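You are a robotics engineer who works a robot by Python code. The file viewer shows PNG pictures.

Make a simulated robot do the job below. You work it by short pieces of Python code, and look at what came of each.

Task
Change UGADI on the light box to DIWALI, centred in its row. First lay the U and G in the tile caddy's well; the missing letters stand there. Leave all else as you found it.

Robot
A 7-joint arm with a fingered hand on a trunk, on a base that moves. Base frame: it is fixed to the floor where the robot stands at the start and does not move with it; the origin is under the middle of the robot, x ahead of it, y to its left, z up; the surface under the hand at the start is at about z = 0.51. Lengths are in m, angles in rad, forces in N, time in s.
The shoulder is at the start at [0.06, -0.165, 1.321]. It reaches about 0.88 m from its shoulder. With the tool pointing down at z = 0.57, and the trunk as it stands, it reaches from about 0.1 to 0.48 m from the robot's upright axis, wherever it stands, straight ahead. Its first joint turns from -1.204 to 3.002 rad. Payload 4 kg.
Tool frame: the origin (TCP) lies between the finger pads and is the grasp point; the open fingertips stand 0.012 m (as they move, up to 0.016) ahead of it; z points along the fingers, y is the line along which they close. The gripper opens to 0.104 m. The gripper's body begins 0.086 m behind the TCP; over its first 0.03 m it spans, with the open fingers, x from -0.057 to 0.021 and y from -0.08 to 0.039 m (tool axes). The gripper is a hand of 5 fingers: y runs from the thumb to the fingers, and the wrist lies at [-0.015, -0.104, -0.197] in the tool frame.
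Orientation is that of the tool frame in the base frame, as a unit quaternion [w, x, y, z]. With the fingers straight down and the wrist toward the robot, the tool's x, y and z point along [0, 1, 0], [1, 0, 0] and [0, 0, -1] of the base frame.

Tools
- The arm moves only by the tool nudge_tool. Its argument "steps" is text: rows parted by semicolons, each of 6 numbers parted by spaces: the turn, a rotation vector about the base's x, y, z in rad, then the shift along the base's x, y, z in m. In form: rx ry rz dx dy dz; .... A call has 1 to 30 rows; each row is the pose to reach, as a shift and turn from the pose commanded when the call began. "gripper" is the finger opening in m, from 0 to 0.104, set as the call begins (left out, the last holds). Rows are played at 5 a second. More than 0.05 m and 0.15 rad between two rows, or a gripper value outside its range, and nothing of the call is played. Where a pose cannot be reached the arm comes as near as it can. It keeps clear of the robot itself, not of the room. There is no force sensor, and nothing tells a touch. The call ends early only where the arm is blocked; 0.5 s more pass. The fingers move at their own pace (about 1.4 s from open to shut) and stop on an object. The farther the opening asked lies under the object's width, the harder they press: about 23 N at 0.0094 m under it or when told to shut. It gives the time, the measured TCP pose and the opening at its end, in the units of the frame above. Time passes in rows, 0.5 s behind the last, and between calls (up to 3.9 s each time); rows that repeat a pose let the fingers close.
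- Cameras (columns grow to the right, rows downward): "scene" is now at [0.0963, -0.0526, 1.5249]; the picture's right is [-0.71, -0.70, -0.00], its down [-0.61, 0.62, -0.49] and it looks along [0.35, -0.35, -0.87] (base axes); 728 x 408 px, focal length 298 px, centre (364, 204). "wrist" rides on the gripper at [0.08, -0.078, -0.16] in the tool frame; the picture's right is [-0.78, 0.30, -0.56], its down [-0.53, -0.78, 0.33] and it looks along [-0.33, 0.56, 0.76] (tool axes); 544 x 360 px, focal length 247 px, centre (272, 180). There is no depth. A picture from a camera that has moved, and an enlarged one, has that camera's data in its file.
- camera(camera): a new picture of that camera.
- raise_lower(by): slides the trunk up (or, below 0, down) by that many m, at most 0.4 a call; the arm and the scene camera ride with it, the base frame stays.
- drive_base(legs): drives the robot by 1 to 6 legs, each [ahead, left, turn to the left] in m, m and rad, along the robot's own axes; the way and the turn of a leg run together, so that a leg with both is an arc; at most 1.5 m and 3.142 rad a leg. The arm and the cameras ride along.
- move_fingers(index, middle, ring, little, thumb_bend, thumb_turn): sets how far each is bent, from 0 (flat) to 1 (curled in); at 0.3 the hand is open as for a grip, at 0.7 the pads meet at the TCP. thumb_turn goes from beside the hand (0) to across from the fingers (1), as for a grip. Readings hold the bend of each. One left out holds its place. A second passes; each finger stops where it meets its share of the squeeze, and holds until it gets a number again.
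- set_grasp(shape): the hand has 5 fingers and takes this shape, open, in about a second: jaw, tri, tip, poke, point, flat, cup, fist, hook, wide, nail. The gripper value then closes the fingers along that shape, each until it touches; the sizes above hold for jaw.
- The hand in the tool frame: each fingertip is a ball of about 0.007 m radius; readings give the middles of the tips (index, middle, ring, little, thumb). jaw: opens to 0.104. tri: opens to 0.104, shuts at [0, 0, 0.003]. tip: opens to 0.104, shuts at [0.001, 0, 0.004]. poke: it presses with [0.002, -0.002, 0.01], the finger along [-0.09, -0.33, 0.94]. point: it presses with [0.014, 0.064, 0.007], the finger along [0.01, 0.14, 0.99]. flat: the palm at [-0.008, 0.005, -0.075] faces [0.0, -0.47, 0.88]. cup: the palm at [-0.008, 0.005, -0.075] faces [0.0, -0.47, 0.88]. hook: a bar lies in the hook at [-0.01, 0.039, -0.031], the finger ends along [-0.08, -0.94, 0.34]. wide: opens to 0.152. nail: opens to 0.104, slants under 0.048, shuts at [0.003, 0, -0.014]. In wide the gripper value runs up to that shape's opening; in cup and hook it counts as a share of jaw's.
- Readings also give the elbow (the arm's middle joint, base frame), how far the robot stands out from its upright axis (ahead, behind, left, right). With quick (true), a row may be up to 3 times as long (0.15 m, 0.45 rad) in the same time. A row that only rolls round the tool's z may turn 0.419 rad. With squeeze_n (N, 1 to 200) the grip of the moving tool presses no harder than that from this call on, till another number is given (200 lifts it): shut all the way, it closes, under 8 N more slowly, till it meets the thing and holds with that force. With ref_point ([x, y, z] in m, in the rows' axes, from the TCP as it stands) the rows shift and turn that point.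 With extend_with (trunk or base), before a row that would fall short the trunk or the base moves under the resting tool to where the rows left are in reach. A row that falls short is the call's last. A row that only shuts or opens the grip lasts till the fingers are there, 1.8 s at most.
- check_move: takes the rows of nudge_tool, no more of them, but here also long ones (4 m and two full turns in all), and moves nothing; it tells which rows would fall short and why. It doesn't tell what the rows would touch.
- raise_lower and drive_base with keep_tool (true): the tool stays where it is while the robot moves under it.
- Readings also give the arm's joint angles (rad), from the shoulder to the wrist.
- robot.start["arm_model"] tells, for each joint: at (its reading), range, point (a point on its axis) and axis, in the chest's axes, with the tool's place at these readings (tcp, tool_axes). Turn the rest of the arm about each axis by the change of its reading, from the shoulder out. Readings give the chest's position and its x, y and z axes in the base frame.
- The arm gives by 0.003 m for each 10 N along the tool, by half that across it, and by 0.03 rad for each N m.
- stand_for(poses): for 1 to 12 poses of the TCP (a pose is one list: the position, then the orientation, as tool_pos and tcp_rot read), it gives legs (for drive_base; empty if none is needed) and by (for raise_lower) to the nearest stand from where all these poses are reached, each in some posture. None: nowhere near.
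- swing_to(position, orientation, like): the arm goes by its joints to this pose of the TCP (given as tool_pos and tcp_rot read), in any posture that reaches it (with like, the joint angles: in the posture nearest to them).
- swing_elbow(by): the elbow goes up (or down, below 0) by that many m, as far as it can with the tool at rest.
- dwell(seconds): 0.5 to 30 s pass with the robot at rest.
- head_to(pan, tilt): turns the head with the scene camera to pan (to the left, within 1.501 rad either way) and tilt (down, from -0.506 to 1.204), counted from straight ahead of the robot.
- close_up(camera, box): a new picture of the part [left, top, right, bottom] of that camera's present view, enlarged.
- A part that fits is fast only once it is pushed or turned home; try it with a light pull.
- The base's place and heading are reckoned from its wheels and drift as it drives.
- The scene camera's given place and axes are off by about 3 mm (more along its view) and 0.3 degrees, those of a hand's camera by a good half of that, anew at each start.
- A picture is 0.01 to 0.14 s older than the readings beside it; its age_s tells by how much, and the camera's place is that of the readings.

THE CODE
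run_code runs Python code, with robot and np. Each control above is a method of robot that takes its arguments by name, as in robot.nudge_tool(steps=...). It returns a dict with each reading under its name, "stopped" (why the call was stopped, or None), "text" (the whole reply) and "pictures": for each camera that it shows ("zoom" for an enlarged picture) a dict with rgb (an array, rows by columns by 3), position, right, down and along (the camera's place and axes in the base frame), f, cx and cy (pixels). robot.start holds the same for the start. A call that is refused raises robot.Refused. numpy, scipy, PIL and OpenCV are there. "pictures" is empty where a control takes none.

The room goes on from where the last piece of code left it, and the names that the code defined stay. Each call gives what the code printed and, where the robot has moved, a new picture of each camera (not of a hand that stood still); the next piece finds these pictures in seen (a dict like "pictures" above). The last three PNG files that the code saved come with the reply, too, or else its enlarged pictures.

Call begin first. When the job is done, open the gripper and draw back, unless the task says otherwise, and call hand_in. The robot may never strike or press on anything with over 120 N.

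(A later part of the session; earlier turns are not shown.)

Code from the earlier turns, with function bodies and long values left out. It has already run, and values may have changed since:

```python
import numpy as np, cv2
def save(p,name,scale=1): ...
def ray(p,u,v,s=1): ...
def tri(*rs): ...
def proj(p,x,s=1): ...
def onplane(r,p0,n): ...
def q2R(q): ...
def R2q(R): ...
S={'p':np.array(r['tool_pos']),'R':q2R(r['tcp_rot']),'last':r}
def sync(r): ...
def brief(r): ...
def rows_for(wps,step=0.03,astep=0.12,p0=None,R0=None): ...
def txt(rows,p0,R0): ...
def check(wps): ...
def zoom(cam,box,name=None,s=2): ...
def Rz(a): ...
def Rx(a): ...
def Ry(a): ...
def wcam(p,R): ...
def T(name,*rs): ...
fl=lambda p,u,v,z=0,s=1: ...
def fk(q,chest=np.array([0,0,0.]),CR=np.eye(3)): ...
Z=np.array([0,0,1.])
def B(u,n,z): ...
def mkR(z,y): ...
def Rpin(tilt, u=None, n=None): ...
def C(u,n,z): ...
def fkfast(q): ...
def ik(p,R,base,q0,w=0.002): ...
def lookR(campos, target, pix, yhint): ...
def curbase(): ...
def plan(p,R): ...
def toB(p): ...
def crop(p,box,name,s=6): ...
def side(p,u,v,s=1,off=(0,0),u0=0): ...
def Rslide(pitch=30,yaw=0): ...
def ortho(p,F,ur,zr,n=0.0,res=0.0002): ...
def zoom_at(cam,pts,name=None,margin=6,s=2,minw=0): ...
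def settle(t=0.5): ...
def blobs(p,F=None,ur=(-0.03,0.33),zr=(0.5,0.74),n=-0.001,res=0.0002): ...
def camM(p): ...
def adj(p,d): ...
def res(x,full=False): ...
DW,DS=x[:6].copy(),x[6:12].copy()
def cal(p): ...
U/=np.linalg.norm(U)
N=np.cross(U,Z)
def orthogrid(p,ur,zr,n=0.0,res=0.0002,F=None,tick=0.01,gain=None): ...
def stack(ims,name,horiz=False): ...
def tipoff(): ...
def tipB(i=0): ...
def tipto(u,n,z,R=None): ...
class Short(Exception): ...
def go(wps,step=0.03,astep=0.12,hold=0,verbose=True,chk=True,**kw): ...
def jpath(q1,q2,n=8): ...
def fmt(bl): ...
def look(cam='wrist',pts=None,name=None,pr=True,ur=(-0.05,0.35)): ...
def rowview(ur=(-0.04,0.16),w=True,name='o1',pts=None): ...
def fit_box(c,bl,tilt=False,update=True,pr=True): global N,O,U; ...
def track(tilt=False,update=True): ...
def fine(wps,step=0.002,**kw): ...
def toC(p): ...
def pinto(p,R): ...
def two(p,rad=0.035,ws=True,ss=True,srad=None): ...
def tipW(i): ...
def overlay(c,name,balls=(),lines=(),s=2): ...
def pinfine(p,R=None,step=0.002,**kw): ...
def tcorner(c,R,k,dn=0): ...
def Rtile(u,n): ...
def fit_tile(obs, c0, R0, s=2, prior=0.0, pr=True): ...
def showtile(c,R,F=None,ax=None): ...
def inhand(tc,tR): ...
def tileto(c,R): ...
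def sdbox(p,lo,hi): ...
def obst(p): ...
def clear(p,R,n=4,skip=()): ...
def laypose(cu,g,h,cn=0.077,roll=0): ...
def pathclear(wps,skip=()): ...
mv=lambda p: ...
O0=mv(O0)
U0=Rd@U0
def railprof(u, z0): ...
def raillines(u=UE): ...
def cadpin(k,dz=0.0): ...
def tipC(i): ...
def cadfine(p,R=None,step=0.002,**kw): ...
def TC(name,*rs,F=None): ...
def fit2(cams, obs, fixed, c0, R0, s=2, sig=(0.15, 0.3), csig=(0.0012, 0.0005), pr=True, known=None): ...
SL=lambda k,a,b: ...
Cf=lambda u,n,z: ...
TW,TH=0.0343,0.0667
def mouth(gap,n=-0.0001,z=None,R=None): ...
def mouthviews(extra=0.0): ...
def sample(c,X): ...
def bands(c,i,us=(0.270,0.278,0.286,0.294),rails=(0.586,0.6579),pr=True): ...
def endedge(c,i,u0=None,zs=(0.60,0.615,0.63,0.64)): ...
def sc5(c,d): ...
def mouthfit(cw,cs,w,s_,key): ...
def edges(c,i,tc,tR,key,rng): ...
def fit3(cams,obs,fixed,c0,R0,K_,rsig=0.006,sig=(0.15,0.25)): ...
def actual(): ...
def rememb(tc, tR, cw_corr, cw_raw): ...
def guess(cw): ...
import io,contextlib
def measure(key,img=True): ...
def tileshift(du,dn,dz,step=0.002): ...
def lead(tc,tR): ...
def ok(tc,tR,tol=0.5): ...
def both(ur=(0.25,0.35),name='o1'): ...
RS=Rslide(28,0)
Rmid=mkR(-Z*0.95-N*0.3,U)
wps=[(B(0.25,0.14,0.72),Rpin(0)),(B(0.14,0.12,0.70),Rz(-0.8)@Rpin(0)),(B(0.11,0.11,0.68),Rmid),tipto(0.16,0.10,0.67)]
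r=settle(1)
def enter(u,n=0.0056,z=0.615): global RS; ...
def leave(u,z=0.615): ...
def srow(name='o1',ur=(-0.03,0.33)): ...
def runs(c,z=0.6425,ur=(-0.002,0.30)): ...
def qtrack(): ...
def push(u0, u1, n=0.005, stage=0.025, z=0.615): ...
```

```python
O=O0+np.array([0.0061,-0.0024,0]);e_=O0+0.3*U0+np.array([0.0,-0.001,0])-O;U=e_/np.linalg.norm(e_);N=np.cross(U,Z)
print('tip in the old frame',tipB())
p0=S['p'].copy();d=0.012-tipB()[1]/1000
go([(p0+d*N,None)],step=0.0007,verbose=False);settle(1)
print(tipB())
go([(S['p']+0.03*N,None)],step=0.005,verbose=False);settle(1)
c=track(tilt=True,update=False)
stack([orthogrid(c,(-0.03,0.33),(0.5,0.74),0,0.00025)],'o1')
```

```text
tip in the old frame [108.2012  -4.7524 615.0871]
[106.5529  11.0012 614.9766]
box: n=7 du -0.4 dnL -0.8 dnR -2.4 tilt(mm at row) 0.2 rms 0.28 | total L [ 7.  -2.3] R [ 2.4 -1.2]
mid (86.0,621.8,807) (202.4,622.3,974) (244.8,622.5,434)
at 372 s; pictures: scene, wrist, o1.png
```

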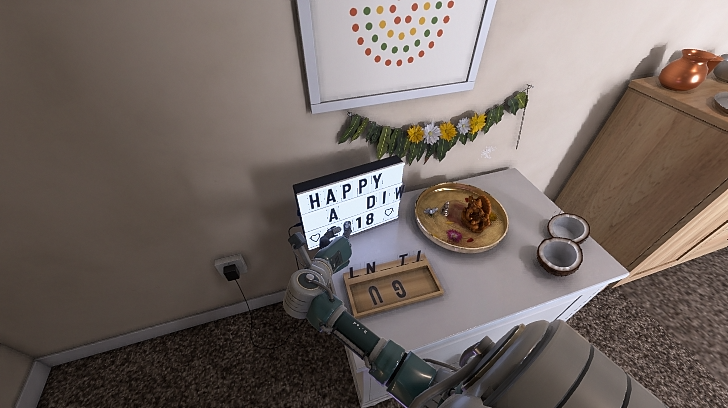

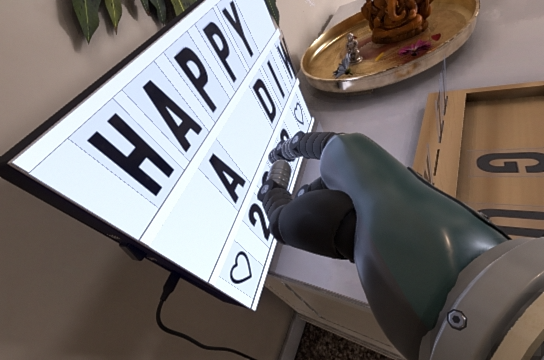

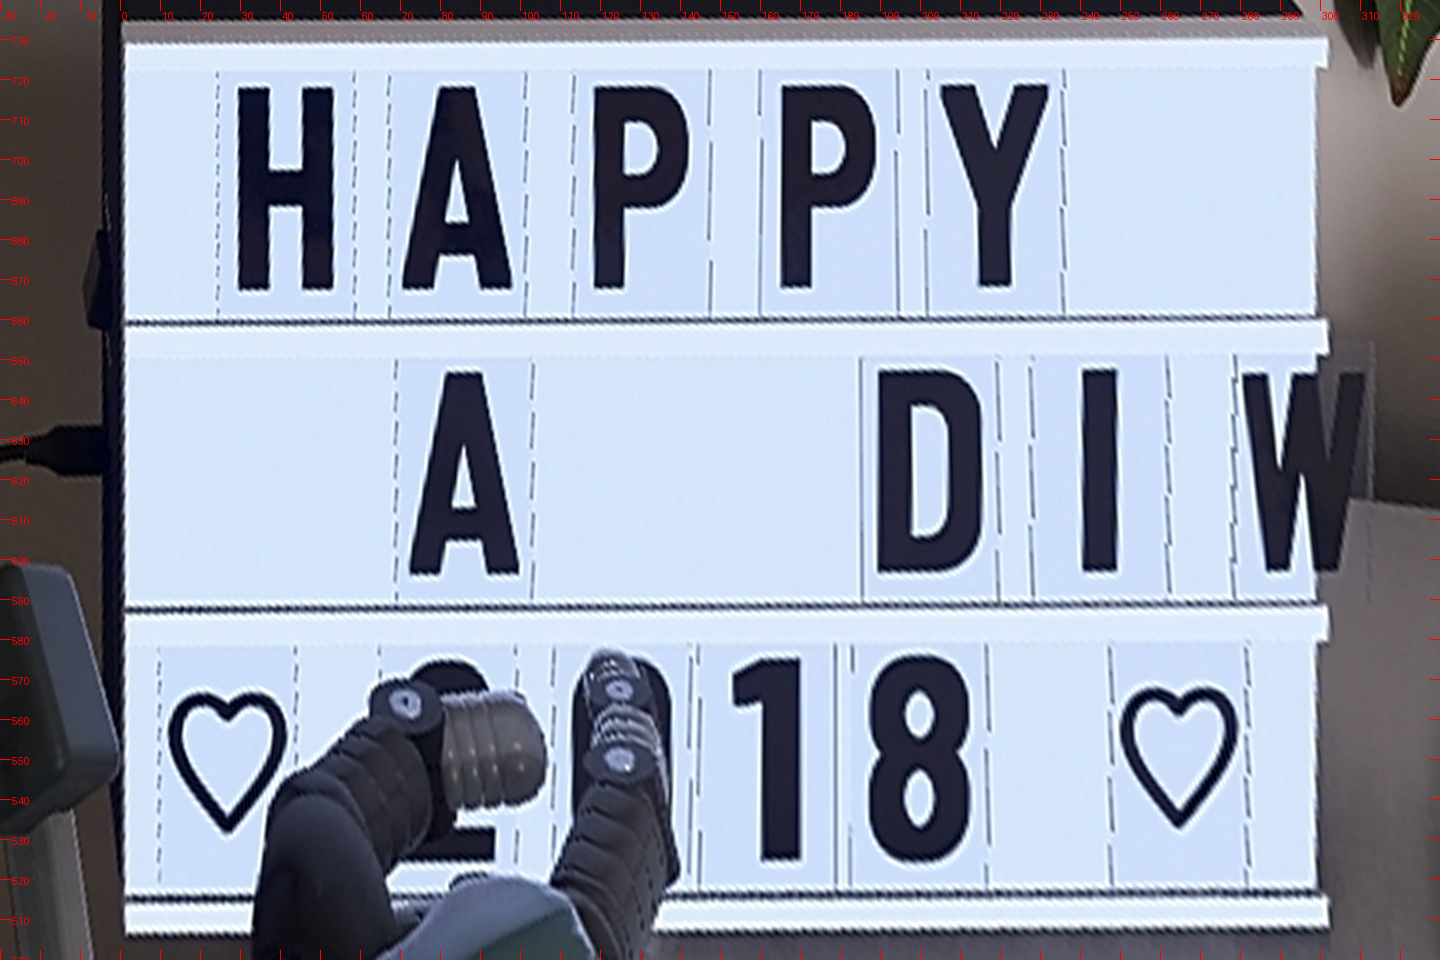

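```python
def railfit(c,pr=True):
    rows=[]
    for z0 in (0.586,0.6579):
        for u in np.arange(0.01,0.295,0.012):
            with contextlib.redirect_stdout(io.StringIO()): o=bands(c,1,us=(u,),rails=(z0,))
            if not o: continue
            mid=B(u,0.000475,z0+0.001225+0.0003);px=o[0][2]
            X=onplane(ray(c,*px,2),mid,Z);rows.append((u,z0,(X-mid)@N))
    a=np.array(rows);keep=np.ones(len(a),bool)
    for it in range(4):
        A=np.c_[np.ones(len(a)),a[:,0]];co=np.linalg.lstsq(A[keep],a[keep,2],rcond=None)[0];e=a[:,2]-A@co
        keep=np.abs(e)<max(0.0004,2*np.median(np.abs(e)))
    tl=e[keep&(a[:,1]>0.6)].mean()-e[keep&(a[:,1]<0.6)].mean()
    if pr: print('rails: n=%d dnL %.2f dnR %.2f rms %.2f upper-lower %.2f'%(keep.sum(),co[0]*1000,(co[0]+0.3*co[1])*1000,e[keep].std()*1000,tl*1000))
    return co,tl
def retrack():
    # only with the hand off the box
    global O,U,N
    Oa,Ua=O.copy(),U.copy()
    c,bl=look('scene',[B(u,0,z) for u in (-0.03,0.33) for z in (0.51,0.73)],pr=False)
    fit_box(c,bl,False,True,pr=False)
    co,tl=railfit(c)
    if np.abs(co[0])<0.002 and abs(co[0]+0.3*co[1])<0.002:
        O=O+co[0]*N;U=U+co[1]*N;U/=np.linalg.norm(U);N=np.cross(U,Z)
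    print('moved since last L',((O-Oa)[:2]*1000).round(1),'R',((O+0.3*U-Oa-0.3*Ua)[:2]*1000).round(1),'| total L',((O-O0)[:2]*1000).round(1),'R',((O+0.3*U-O0-0.3*U0)[:2]*1000).round(1))
    bl=blobs(c,n=0,ur=(-0.05,0.35)); print('mid',' '.join('(%.1f,%.1f,%d)'%(d['uc']*1000,d['zc']*1000,d['area']) for d in bl if abs(d['z']-0.62)<0.02))
    return c
def peek():
    c,bl=look('scene',[B(u,0,z) for u in (-0.03,0.33) for z in (0.51,0.73)],pr=False)
    co,tl=railfit(c,False);return c,co,tl
def push(u0,u1,n=0.0052,stage=0.025,z=0.615,gap=0.0045):
    # the box frame stays fixed during a push
    enter(u0+gap,n,z);u=u0
    while u>u1+1e-6:
        un=max(u1,u-stage)
        go([tipto(un+0.002,n,z)],step=0.002,verbose=False);r=settle();c,co,tl=peek();cur=runs(c)
        print('edge->%.1f'%(un*1000),'errB',((toB(r['tool_pos'])-toB(S['p']))*1000).round(1),'box dn here %.1f lean %.1f'%((co[0]+co[1]*un)*1000,tl*1000),cur)
        if abs(co[0]+co[1]*un)>0.004: print('BOX GAVE');break
        if any(un*1000+3<(a+b)/2<u*1000-2 for a,b in cur) or not any(un*1000-34<(a+b)/2<un*1000 for a,b in cur): print('LOST?');break
        u=un
    leave(un+0.002,z)
    return u
go([tipto(0.11,0.07,0.62)],verbose=False);settle()
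c=retrack()
```

```text
rails: n=43 dnL 0.93 dnR 0.81 rms 0.09 upper-lower 0.18
moved since last L [0.5 0.2] R [ 1.8 -0.1] | total L [ 6.6 -2.2] R [ 1.8 -1.1]
mid (86.5,620.8,811) (203.3,620.8,984) (246.0,620.8,437)
at 373 s; pictures: scene, wrist, 751_zoom.png
```

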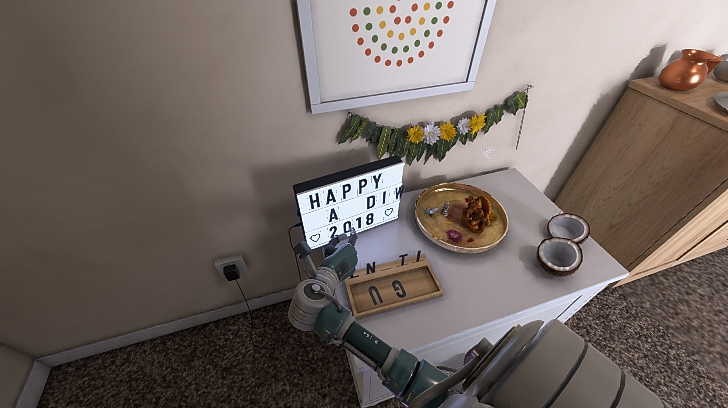

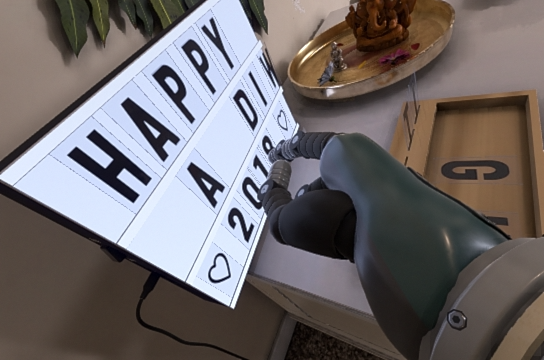

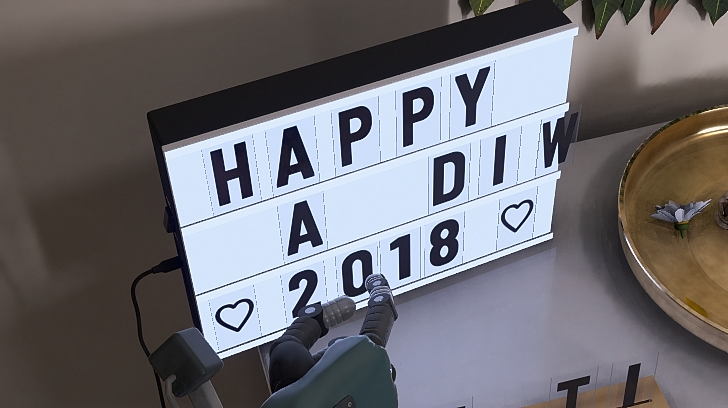

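```python
u=push(0.1036,0.024)
go([tipto(0.08,0.08,0.63)],verbose=False);settle()
c=retrack();stack([orthogrid(c,(-0.03,0.33),(0.575,0.665),0,0.00025)],'o1')
```

```text
tip [109.3   5.2 614.8] [0.0142, 0.0628, -0.0002] 0.29 errB [ 0.4  0.2 -0.8]
edge->78.6 errB [ 0.9 -0.2 -0.4] box dn here -0.0 lean 0.1 [(-2.0, 1.2), (56.4, 66.5), (190.5, 213.0), (241.8, 250.2), (281.5, 287.8), (293.3, 299.9)]
edge->53.6 errB [-0.   1.5 -1.3] box dn here -0.7 lean 0.2 [(32.6, 43.0), (190.2, 212.9), (241.5, 249.8), (281.3, 287.5), (293.1, 299.9)]
edge->28.6 errB [ 1.1  0.1 -2.2] box dn here -0.8 lean 0.2 [(8.8, 19.1), (190.2, 213.0), (241.5, 250.0), (281.5, 287.6), (293.2, 299.9)]
edge->24.0 errB [ 1.1 -0.9  1.1] box dn here -0.8 lean 0.2 [(3.2, 13.8), (190.1, 212.9), (241.5, 249.9), (281.4, 287.5), (293.1, 299.9)]
rails: n=43 dnL 1.36 dnR 0.68 rms 0.10 upper-lower 0.18
moved since last L [ 0.9 -0.1] R [0.  0.1] | total L [ 7.4 -2.3] R [ 1.8 -1. ]
mid (203.3,620.8,984) (246.0,620.8,440)
at 393 s; pictures: scene, wrist, o1.png
```

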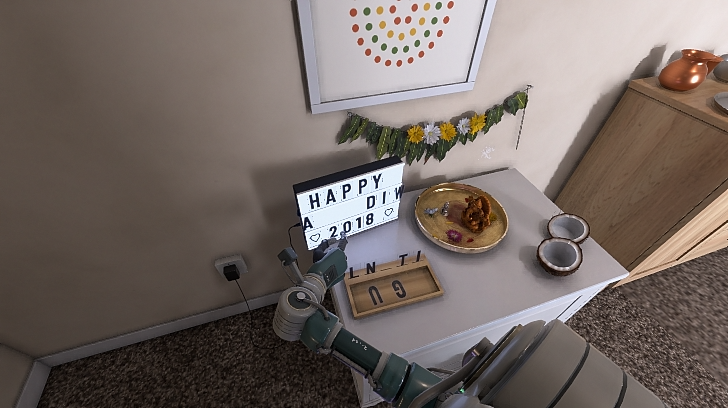

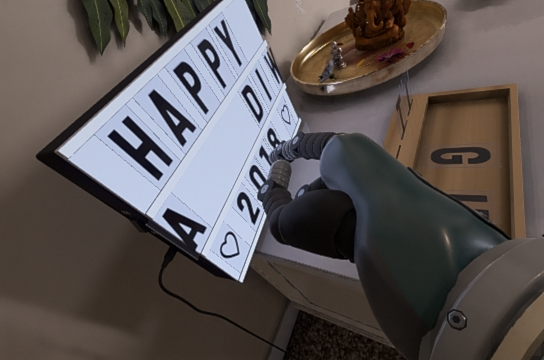

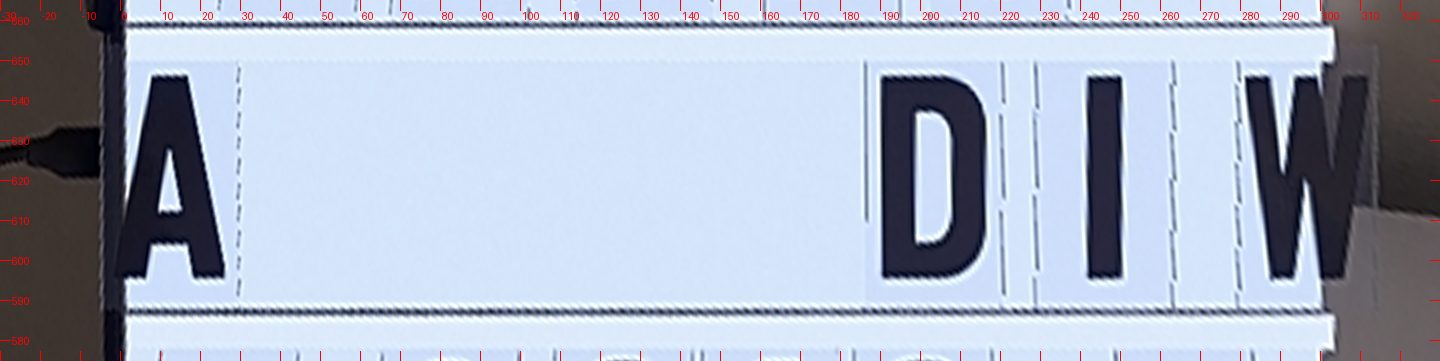

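```python
def leave(u,z=0.615):
    go([tipto(u-0.0003,0.013,z)],step=0.004,verbose=False);go([tipto(u,0.035,z)],step=0.008,verbose=False);settle()
enter(0.0345,0.0052,0.613)
fine([tipto(0.0235,0.0052,0.613)],step=0.0015)
c,co,tl=peek();print(co*1000,runs(c));i0=orthogrid(c,(-0.04,0.08),(0.575,0.665),0,0.0002)
leave(0.0235,0.613)
go([tipto(0.05,0.08,0.63)],verbose=False);settle()
c=retrack();stack([i0,orthogrid(c,(-0.04,0.08),(0.575,0.665),0,0.0002)],'o1',True)
```

```text
tip [ 35.7   4.7 613.3] [0.0139, 0.0625, -0.0004] 0.29 errB [ 0.7 -0.5 -0.2]
tip [ 22.2   5.5 613.7] [0.0127, 0.0614, -0.0002] 0.29 errB [-0.7 -0.1  1.4]
[-0.8914  2.9508] [(-2.0, 7.7), (190.1, 212.8), (241.6, 249.8), (281.1, 287.5), (293.1, 299.9)]
rails: n=44 dnL 0.90 dnR 0.82 rms 0.10 upper-lower 0.19
moved since last L [ 0.9 -0.1] R [0.  0.2] | total L [ 8.4 -2.4] R [ 1.8 -0.8]
mid (203.3,620.8,981) (246.0,620.7,437)
at 404 s; pictures: scene, wrist, o1.png
```

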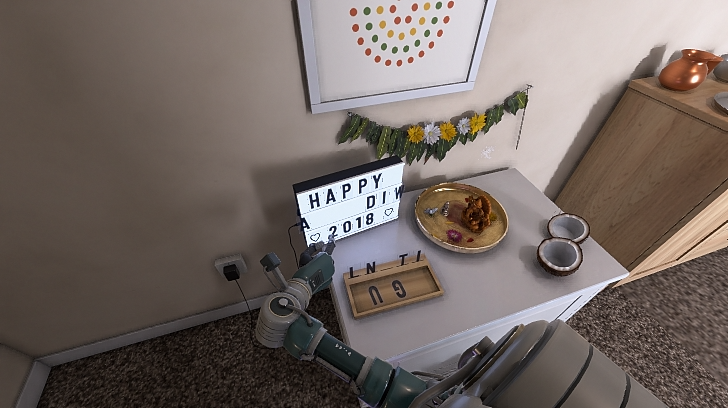

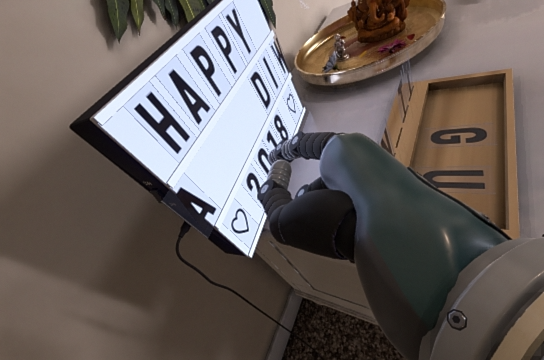

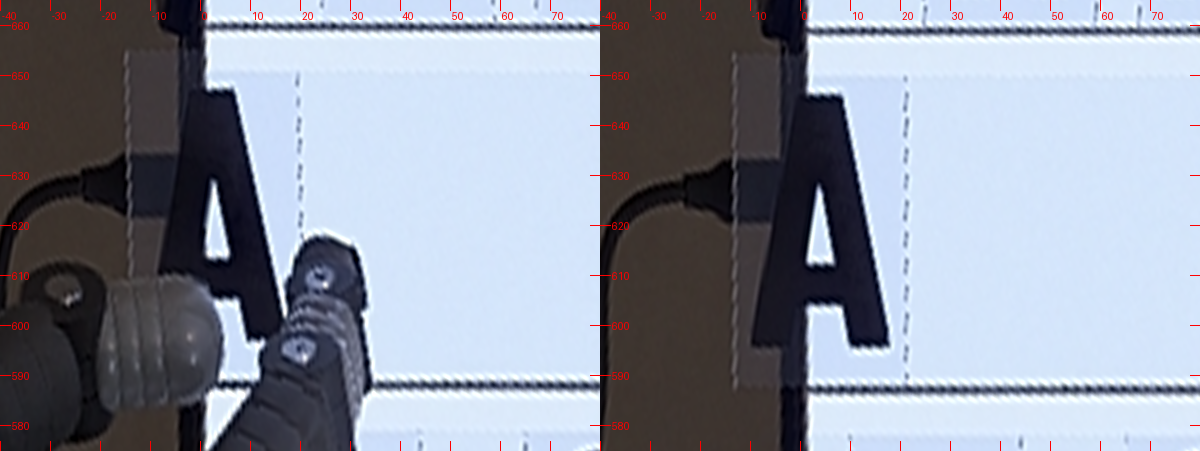

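```python
RL=Rpin(60);PO=np.array([0.001,-0.001,0.0035])
go([(B(-0.07,0.10,0.66),None)],verbose=False)
r=robot.set_grasp(shape='tip');S['last']=r
go([pinto(B(-0.08,0.06,0.67),RL)],gripper=0.008)
go([pinto(B(-0.065,-0.0005,0.66),RL),pinto(B(-0.04,-0.0005,0.641),RL)],step=0.01); r=settle(1)
pinfine(B(-0.025,-0.0003,0.640),step=0.003)
cw,cs=two(B(-0.012,0,0.635))
```

```text
t 410.6 pos [0.5742, -0.2939, 0.6725] q [0.307, 0.681, 0.536, -0.394] gap 0.0082 J [0.682, 0.112, -0.82, 1.353, -0.639, -1.918, 0.274] elb [0.2756, -0.3249, 0.7441] stop None
  errB [ 0.4408  0.1529 -0.116 ] aerr 0.0046
t 413.1 pos [0.6236, -0.3482, 0.6428] q [0.306, 0.683, 0.536, -0.392] gap 0.0082 J [0.73, 0.14, -0.761, 1.134, -0.595, -1.703, 0.332] elb [0.2898, -0.3321, 0.7555] stop None
  errB [ 1.5193 -0.1862 -0.816 ] aerr 0.0077
idx [-23.6 -13.  639.2] thumb [-25.4   9.9 640.1] gap 0.0082 errB [-0.  -1.3 -1.2]
at 416 s; pictures: scene, wrist, w1.png, s1.png
```

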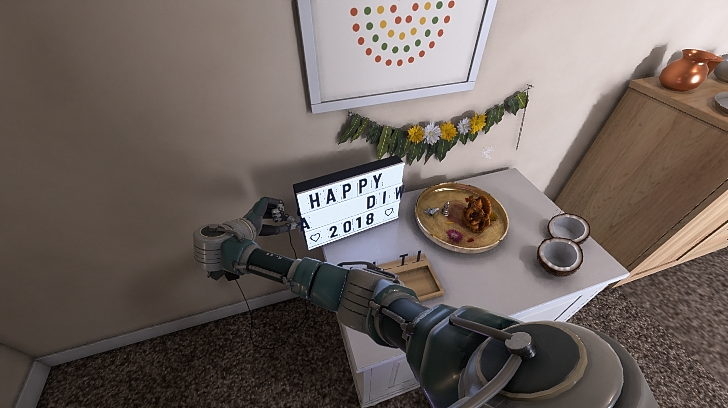

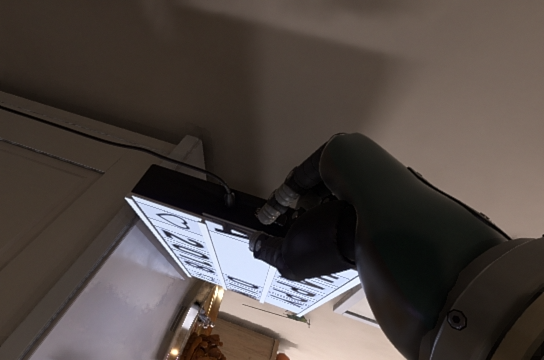

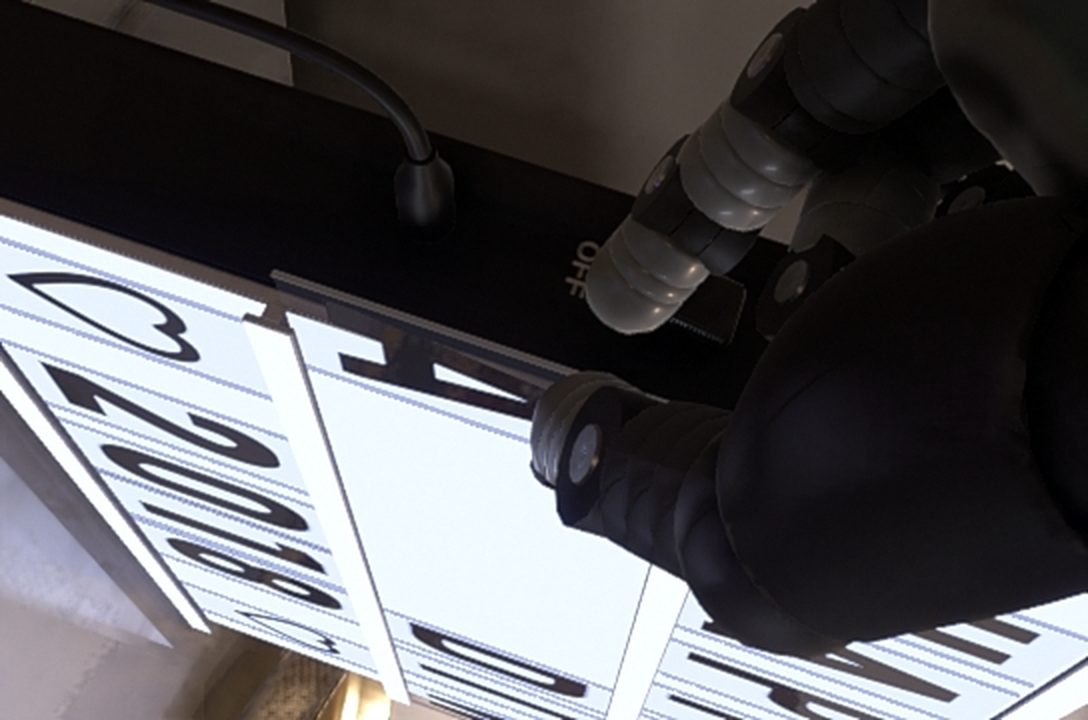

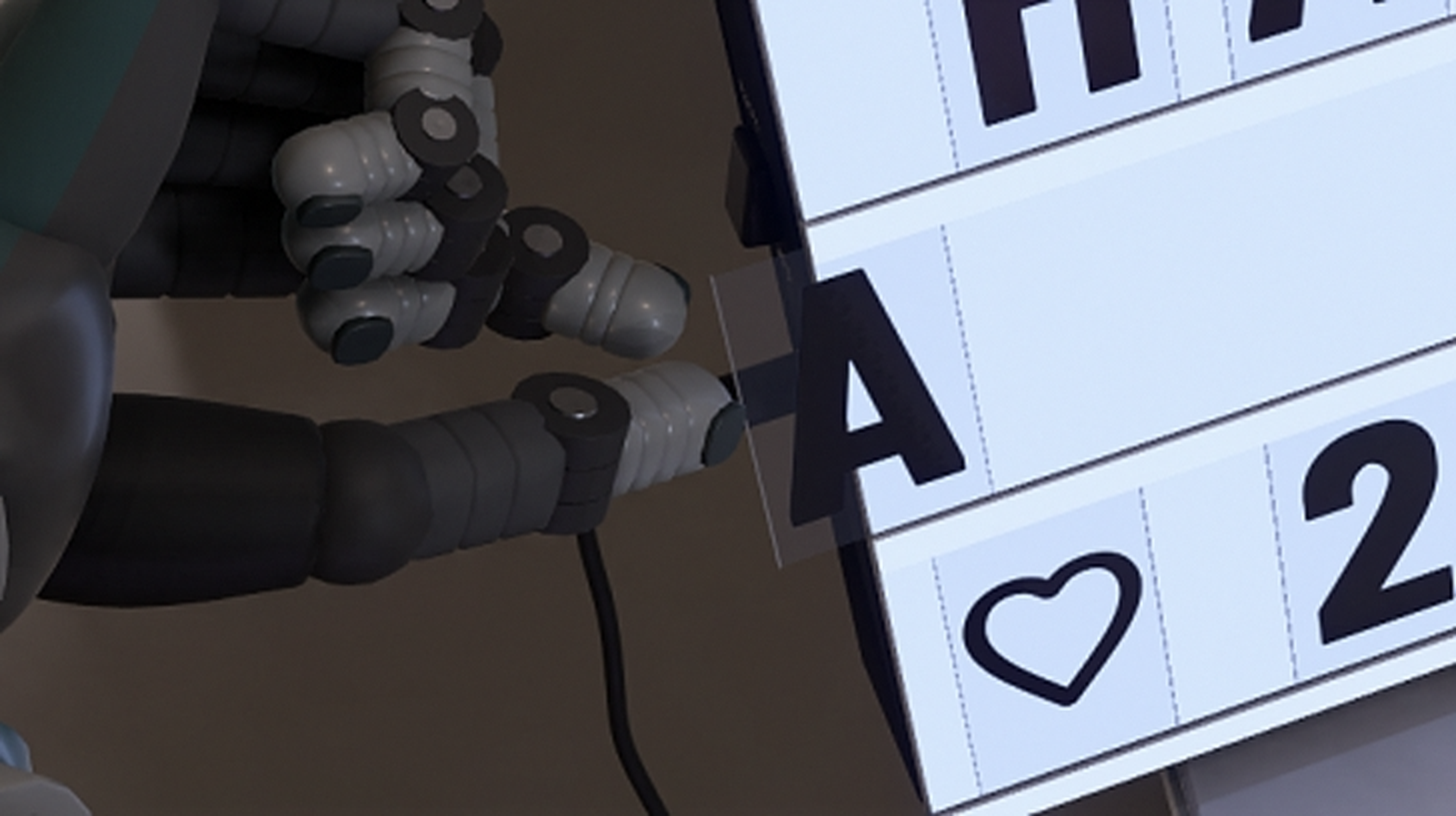

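```python
pinfine(B(-0.014,0.0004,0.640))
cs,=two(B(-0.008,0,0.635),0.03,ws=False);save(cs,'s0.png',2)
pinfine(B(-0.0092,0.0004,0.640),step=0.001)
c,co,tl=peek();print(co*1000,runs(c))
cw,cs=two(B(-0.008,0,0.635),0.03)
```

```text
idx [-13.5 -10.5 640. ] thumb [-15.4  12.4 640.9] gap 0.0082 errB [-0.9  0.5 -0.4]
idx [ -7.1 -11.6 639.4] thumb [ -8.5  10.9 641.3] gap 0.0082 errB [ 1.2 -1.  -0. ]
[0.0612 0.0287] [(-2.0, 8.9), (190.3, 212.9), (241.9, 250.4), (281.4, 287.9), (293.5, 299.9)]
at 420 s; pictures: scene, wrist, s0.png, w1.png, s1.png
```

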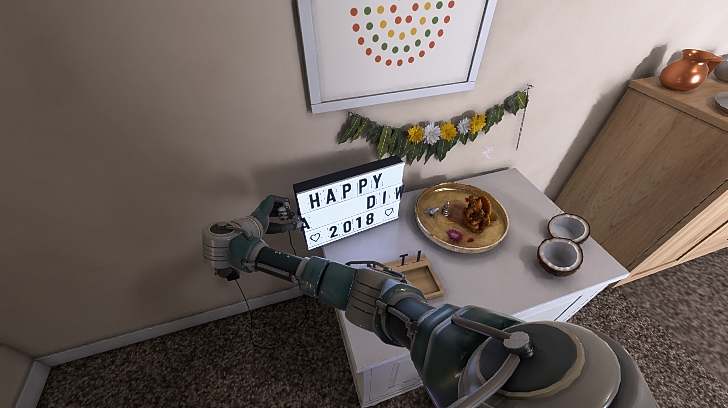

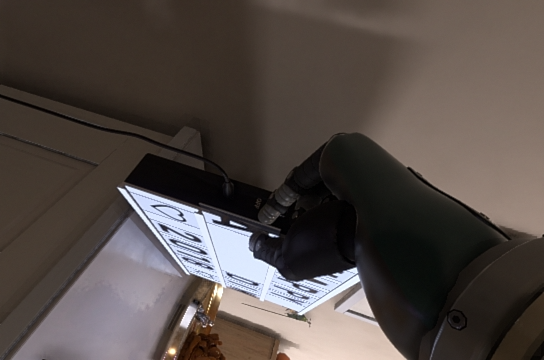

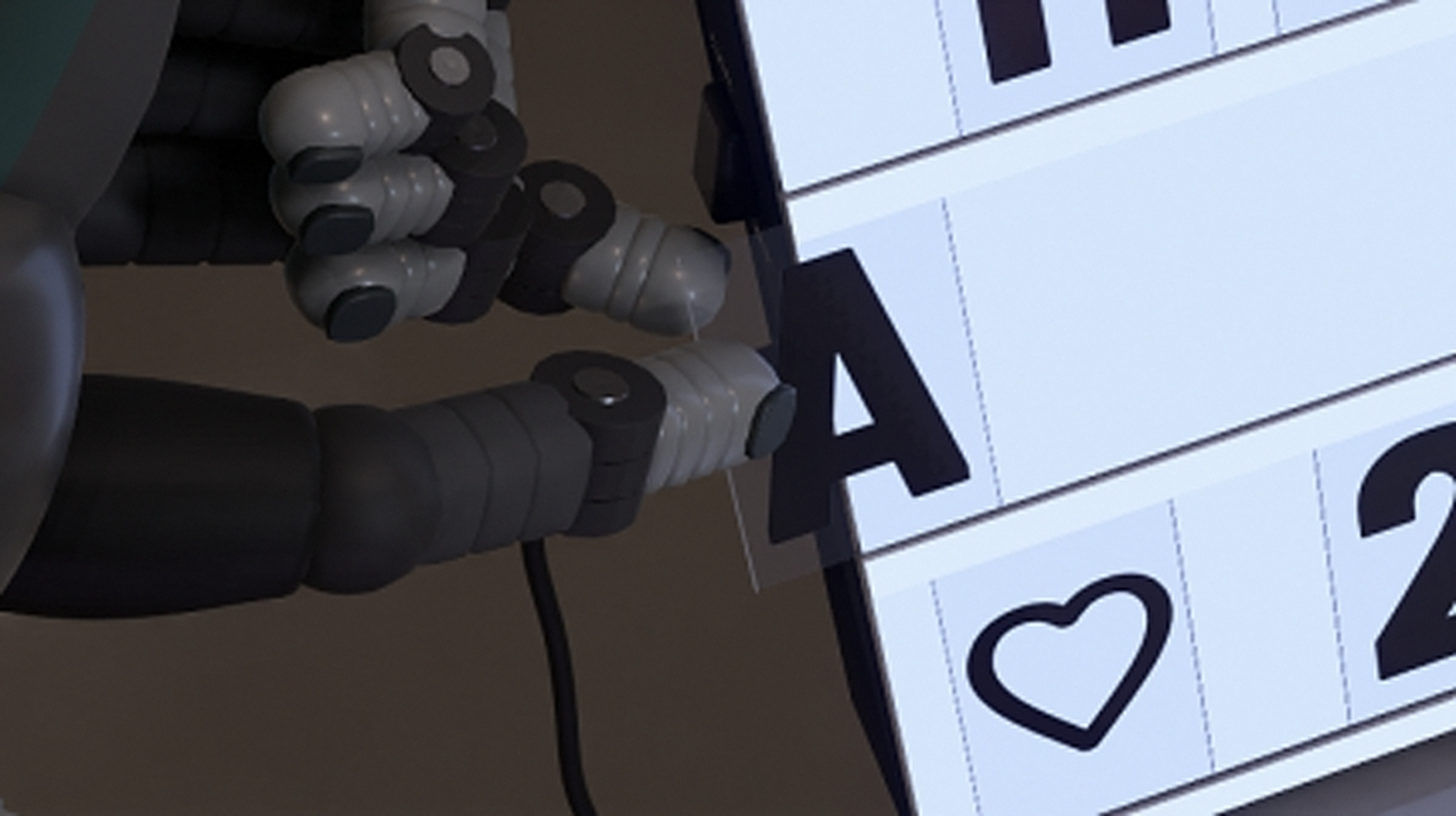

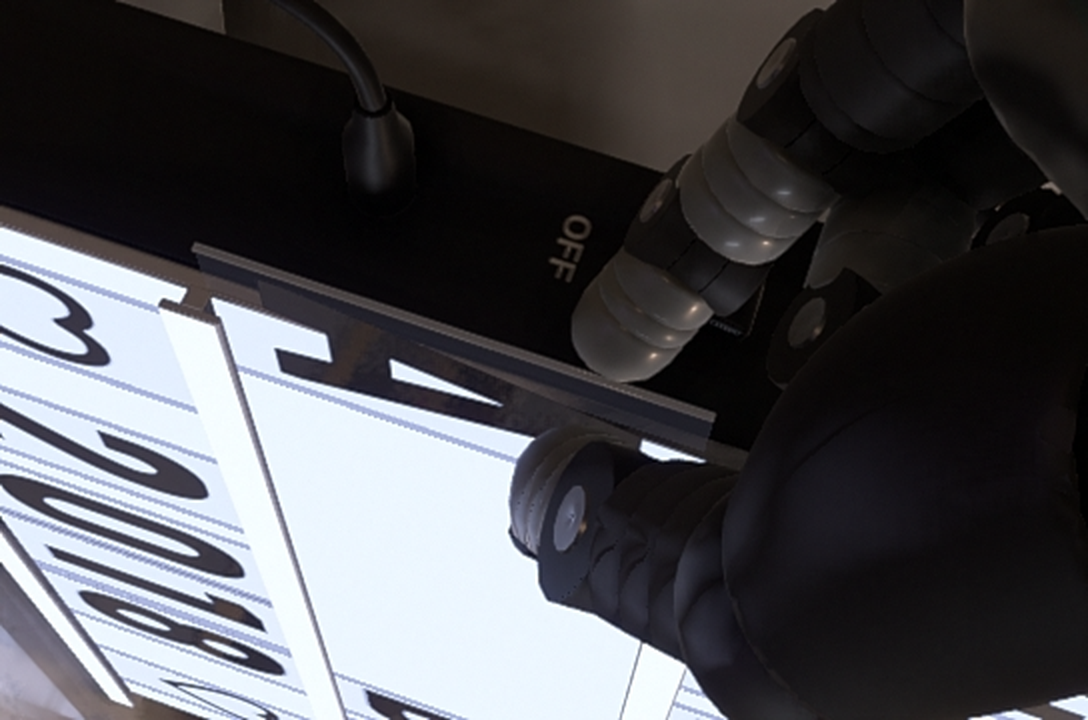

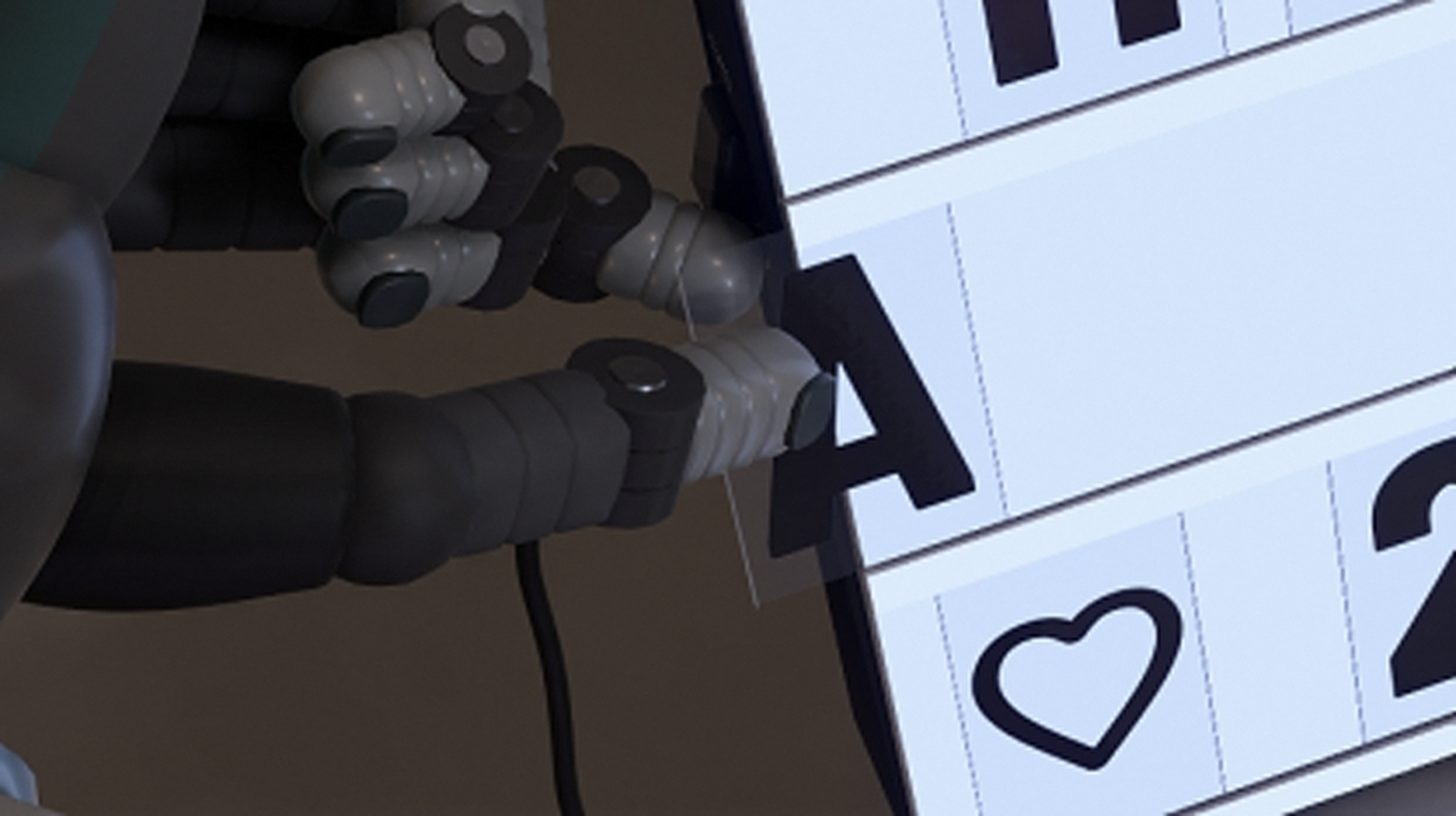

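```python
pinfine(B(-0.0092,0.0,0.640),step=0.001)
r=go([(S['p'],None)],gripper=0.0,squeeze_n=6,hold=6,verbose=False); r=settle(1)
print(r['finger_gap'],tipB(0),tipB(4))
c,co,tl=peek();print(co*1000,runs(c))
p0=S['p'].copy()
go([(p0-0.006*U+0.0004*Z,None)],step=0.0015,verbose=False);settle()
c,co,tl=peek();print(co*1000,runs(c))
cw,cs=two(B(-0.012,0,0.63),0.03)
```

```text
idx [ -9.  -12.  639.8] thumb [ -9.7  11.3 641.3] gap 0.0074 errB [-0.  -0.2 -0. ]
0.0 [-10.0789  -6.1604 638.4103] [ -9.6867   5.6327 641.3271]
[-1.1224  3.9696] [(-2.0, 9.3), (190.3, 213.3), (242.1, 250.4), (281.5, 288.0), (293.6, 299.9)]
[-1.158  3.957] [(-2.0, 3.8), (190.4, 213.4), (242.1, 250.5), (281.6, 288.1), (293.7, 299.9)]
at 426 s; pictures: scene, wrist, w1.png, s1.png
```

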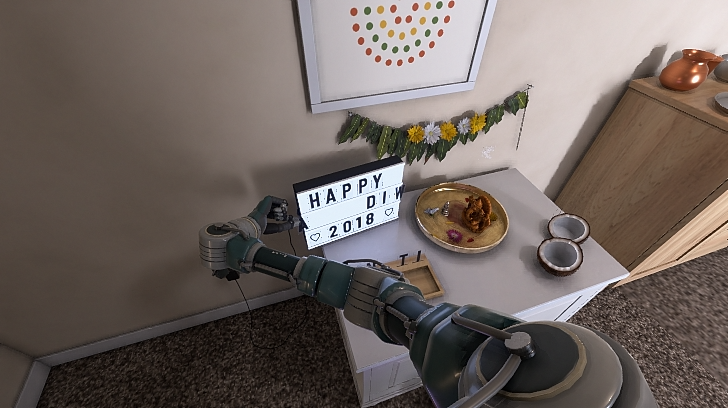

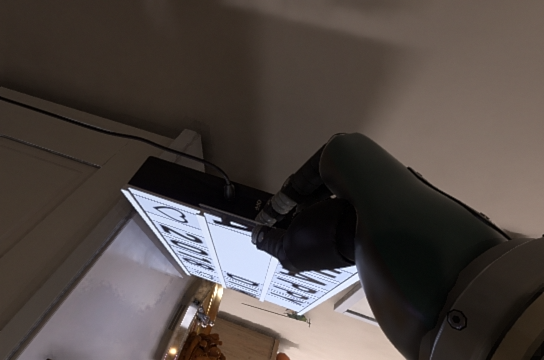

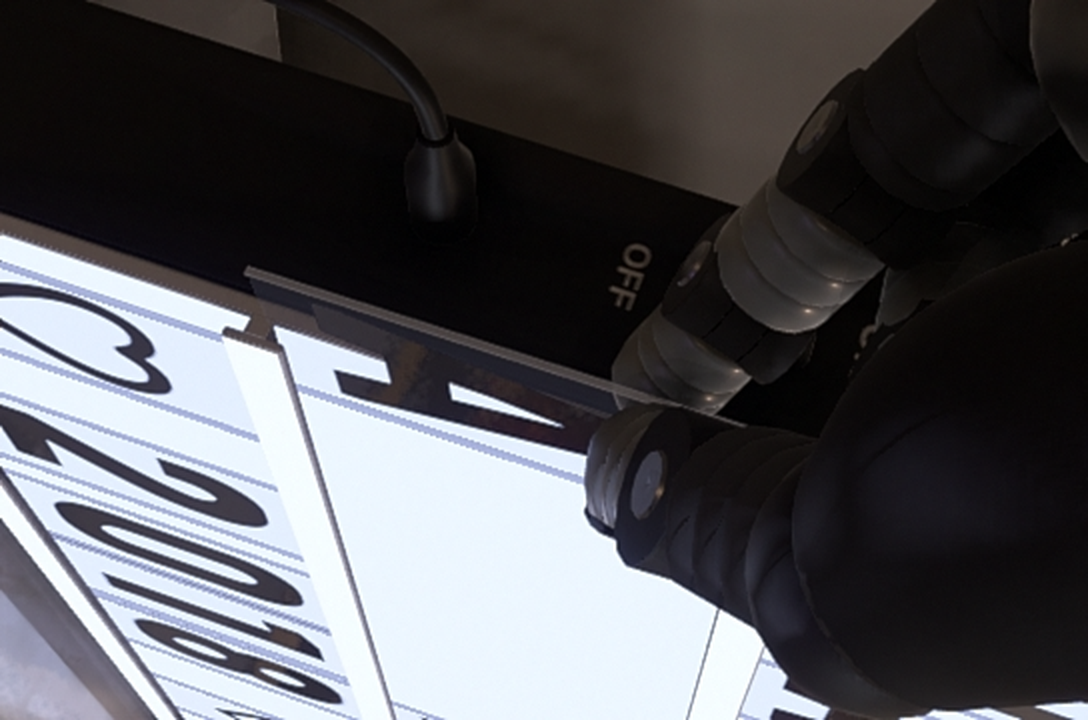

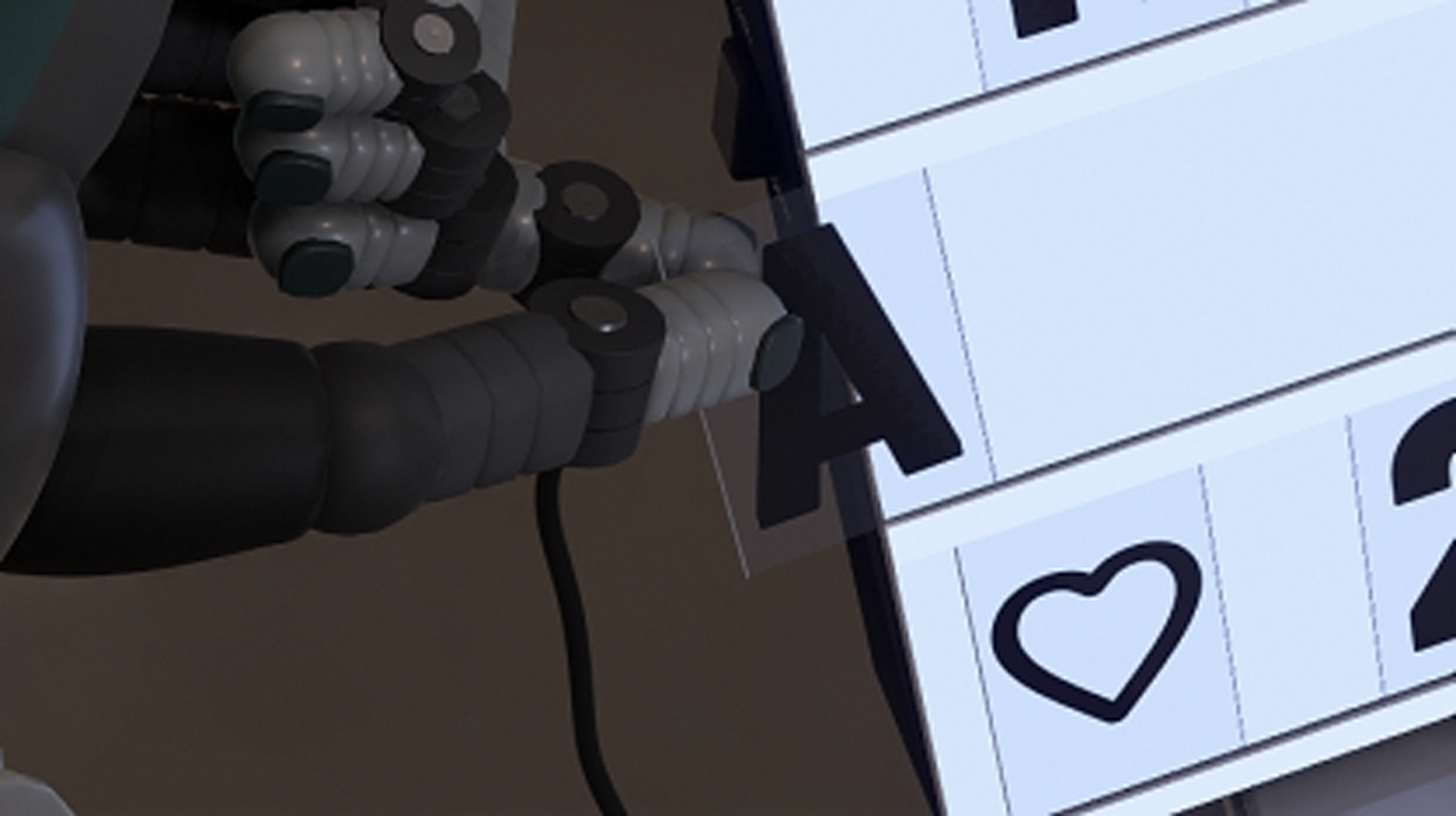

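```python
go([(p0-0.036*U+0.0004*Z,None)],step=0.002,verbose=False);r=settle(1)
c=retrack()
print(r['finger_gap'],r['fingertips'])
cw=adj(zoom_at('wrist',[B(u,0,z) for u in (-0.055,0.0) for z in (0.58,0.66)],'w2'),DW)
cs=adj(zoom_at('scene',[B(u,0,z) for u in (-0.07,0.02) for z in (0.58,0.66)],'s2'),DS)
```

```text
rails: n=44 dnL 0.86 dnR 0.81 rms 0.09 upper-lower 0.17
moved since last L [ 1.1 -0.5] R [-0.  -0.2] | total L [ 9.5 -2.8] R [ 1.8 -1. ]
mid (203.5,620.8,979) (246.2,620.7,438)
0.0 [[0.0021, 0.0058, 0.0041], [-0.0085, -0.0036, -0.0532], [-0.0247, -0.0049, -0.06], [-0.0356, -0.0082, -0.0662], [-0.0003, -0.0061, 0.0032]]
at 430 s; pictures: scene, wrist, w2.png, s2.png
```

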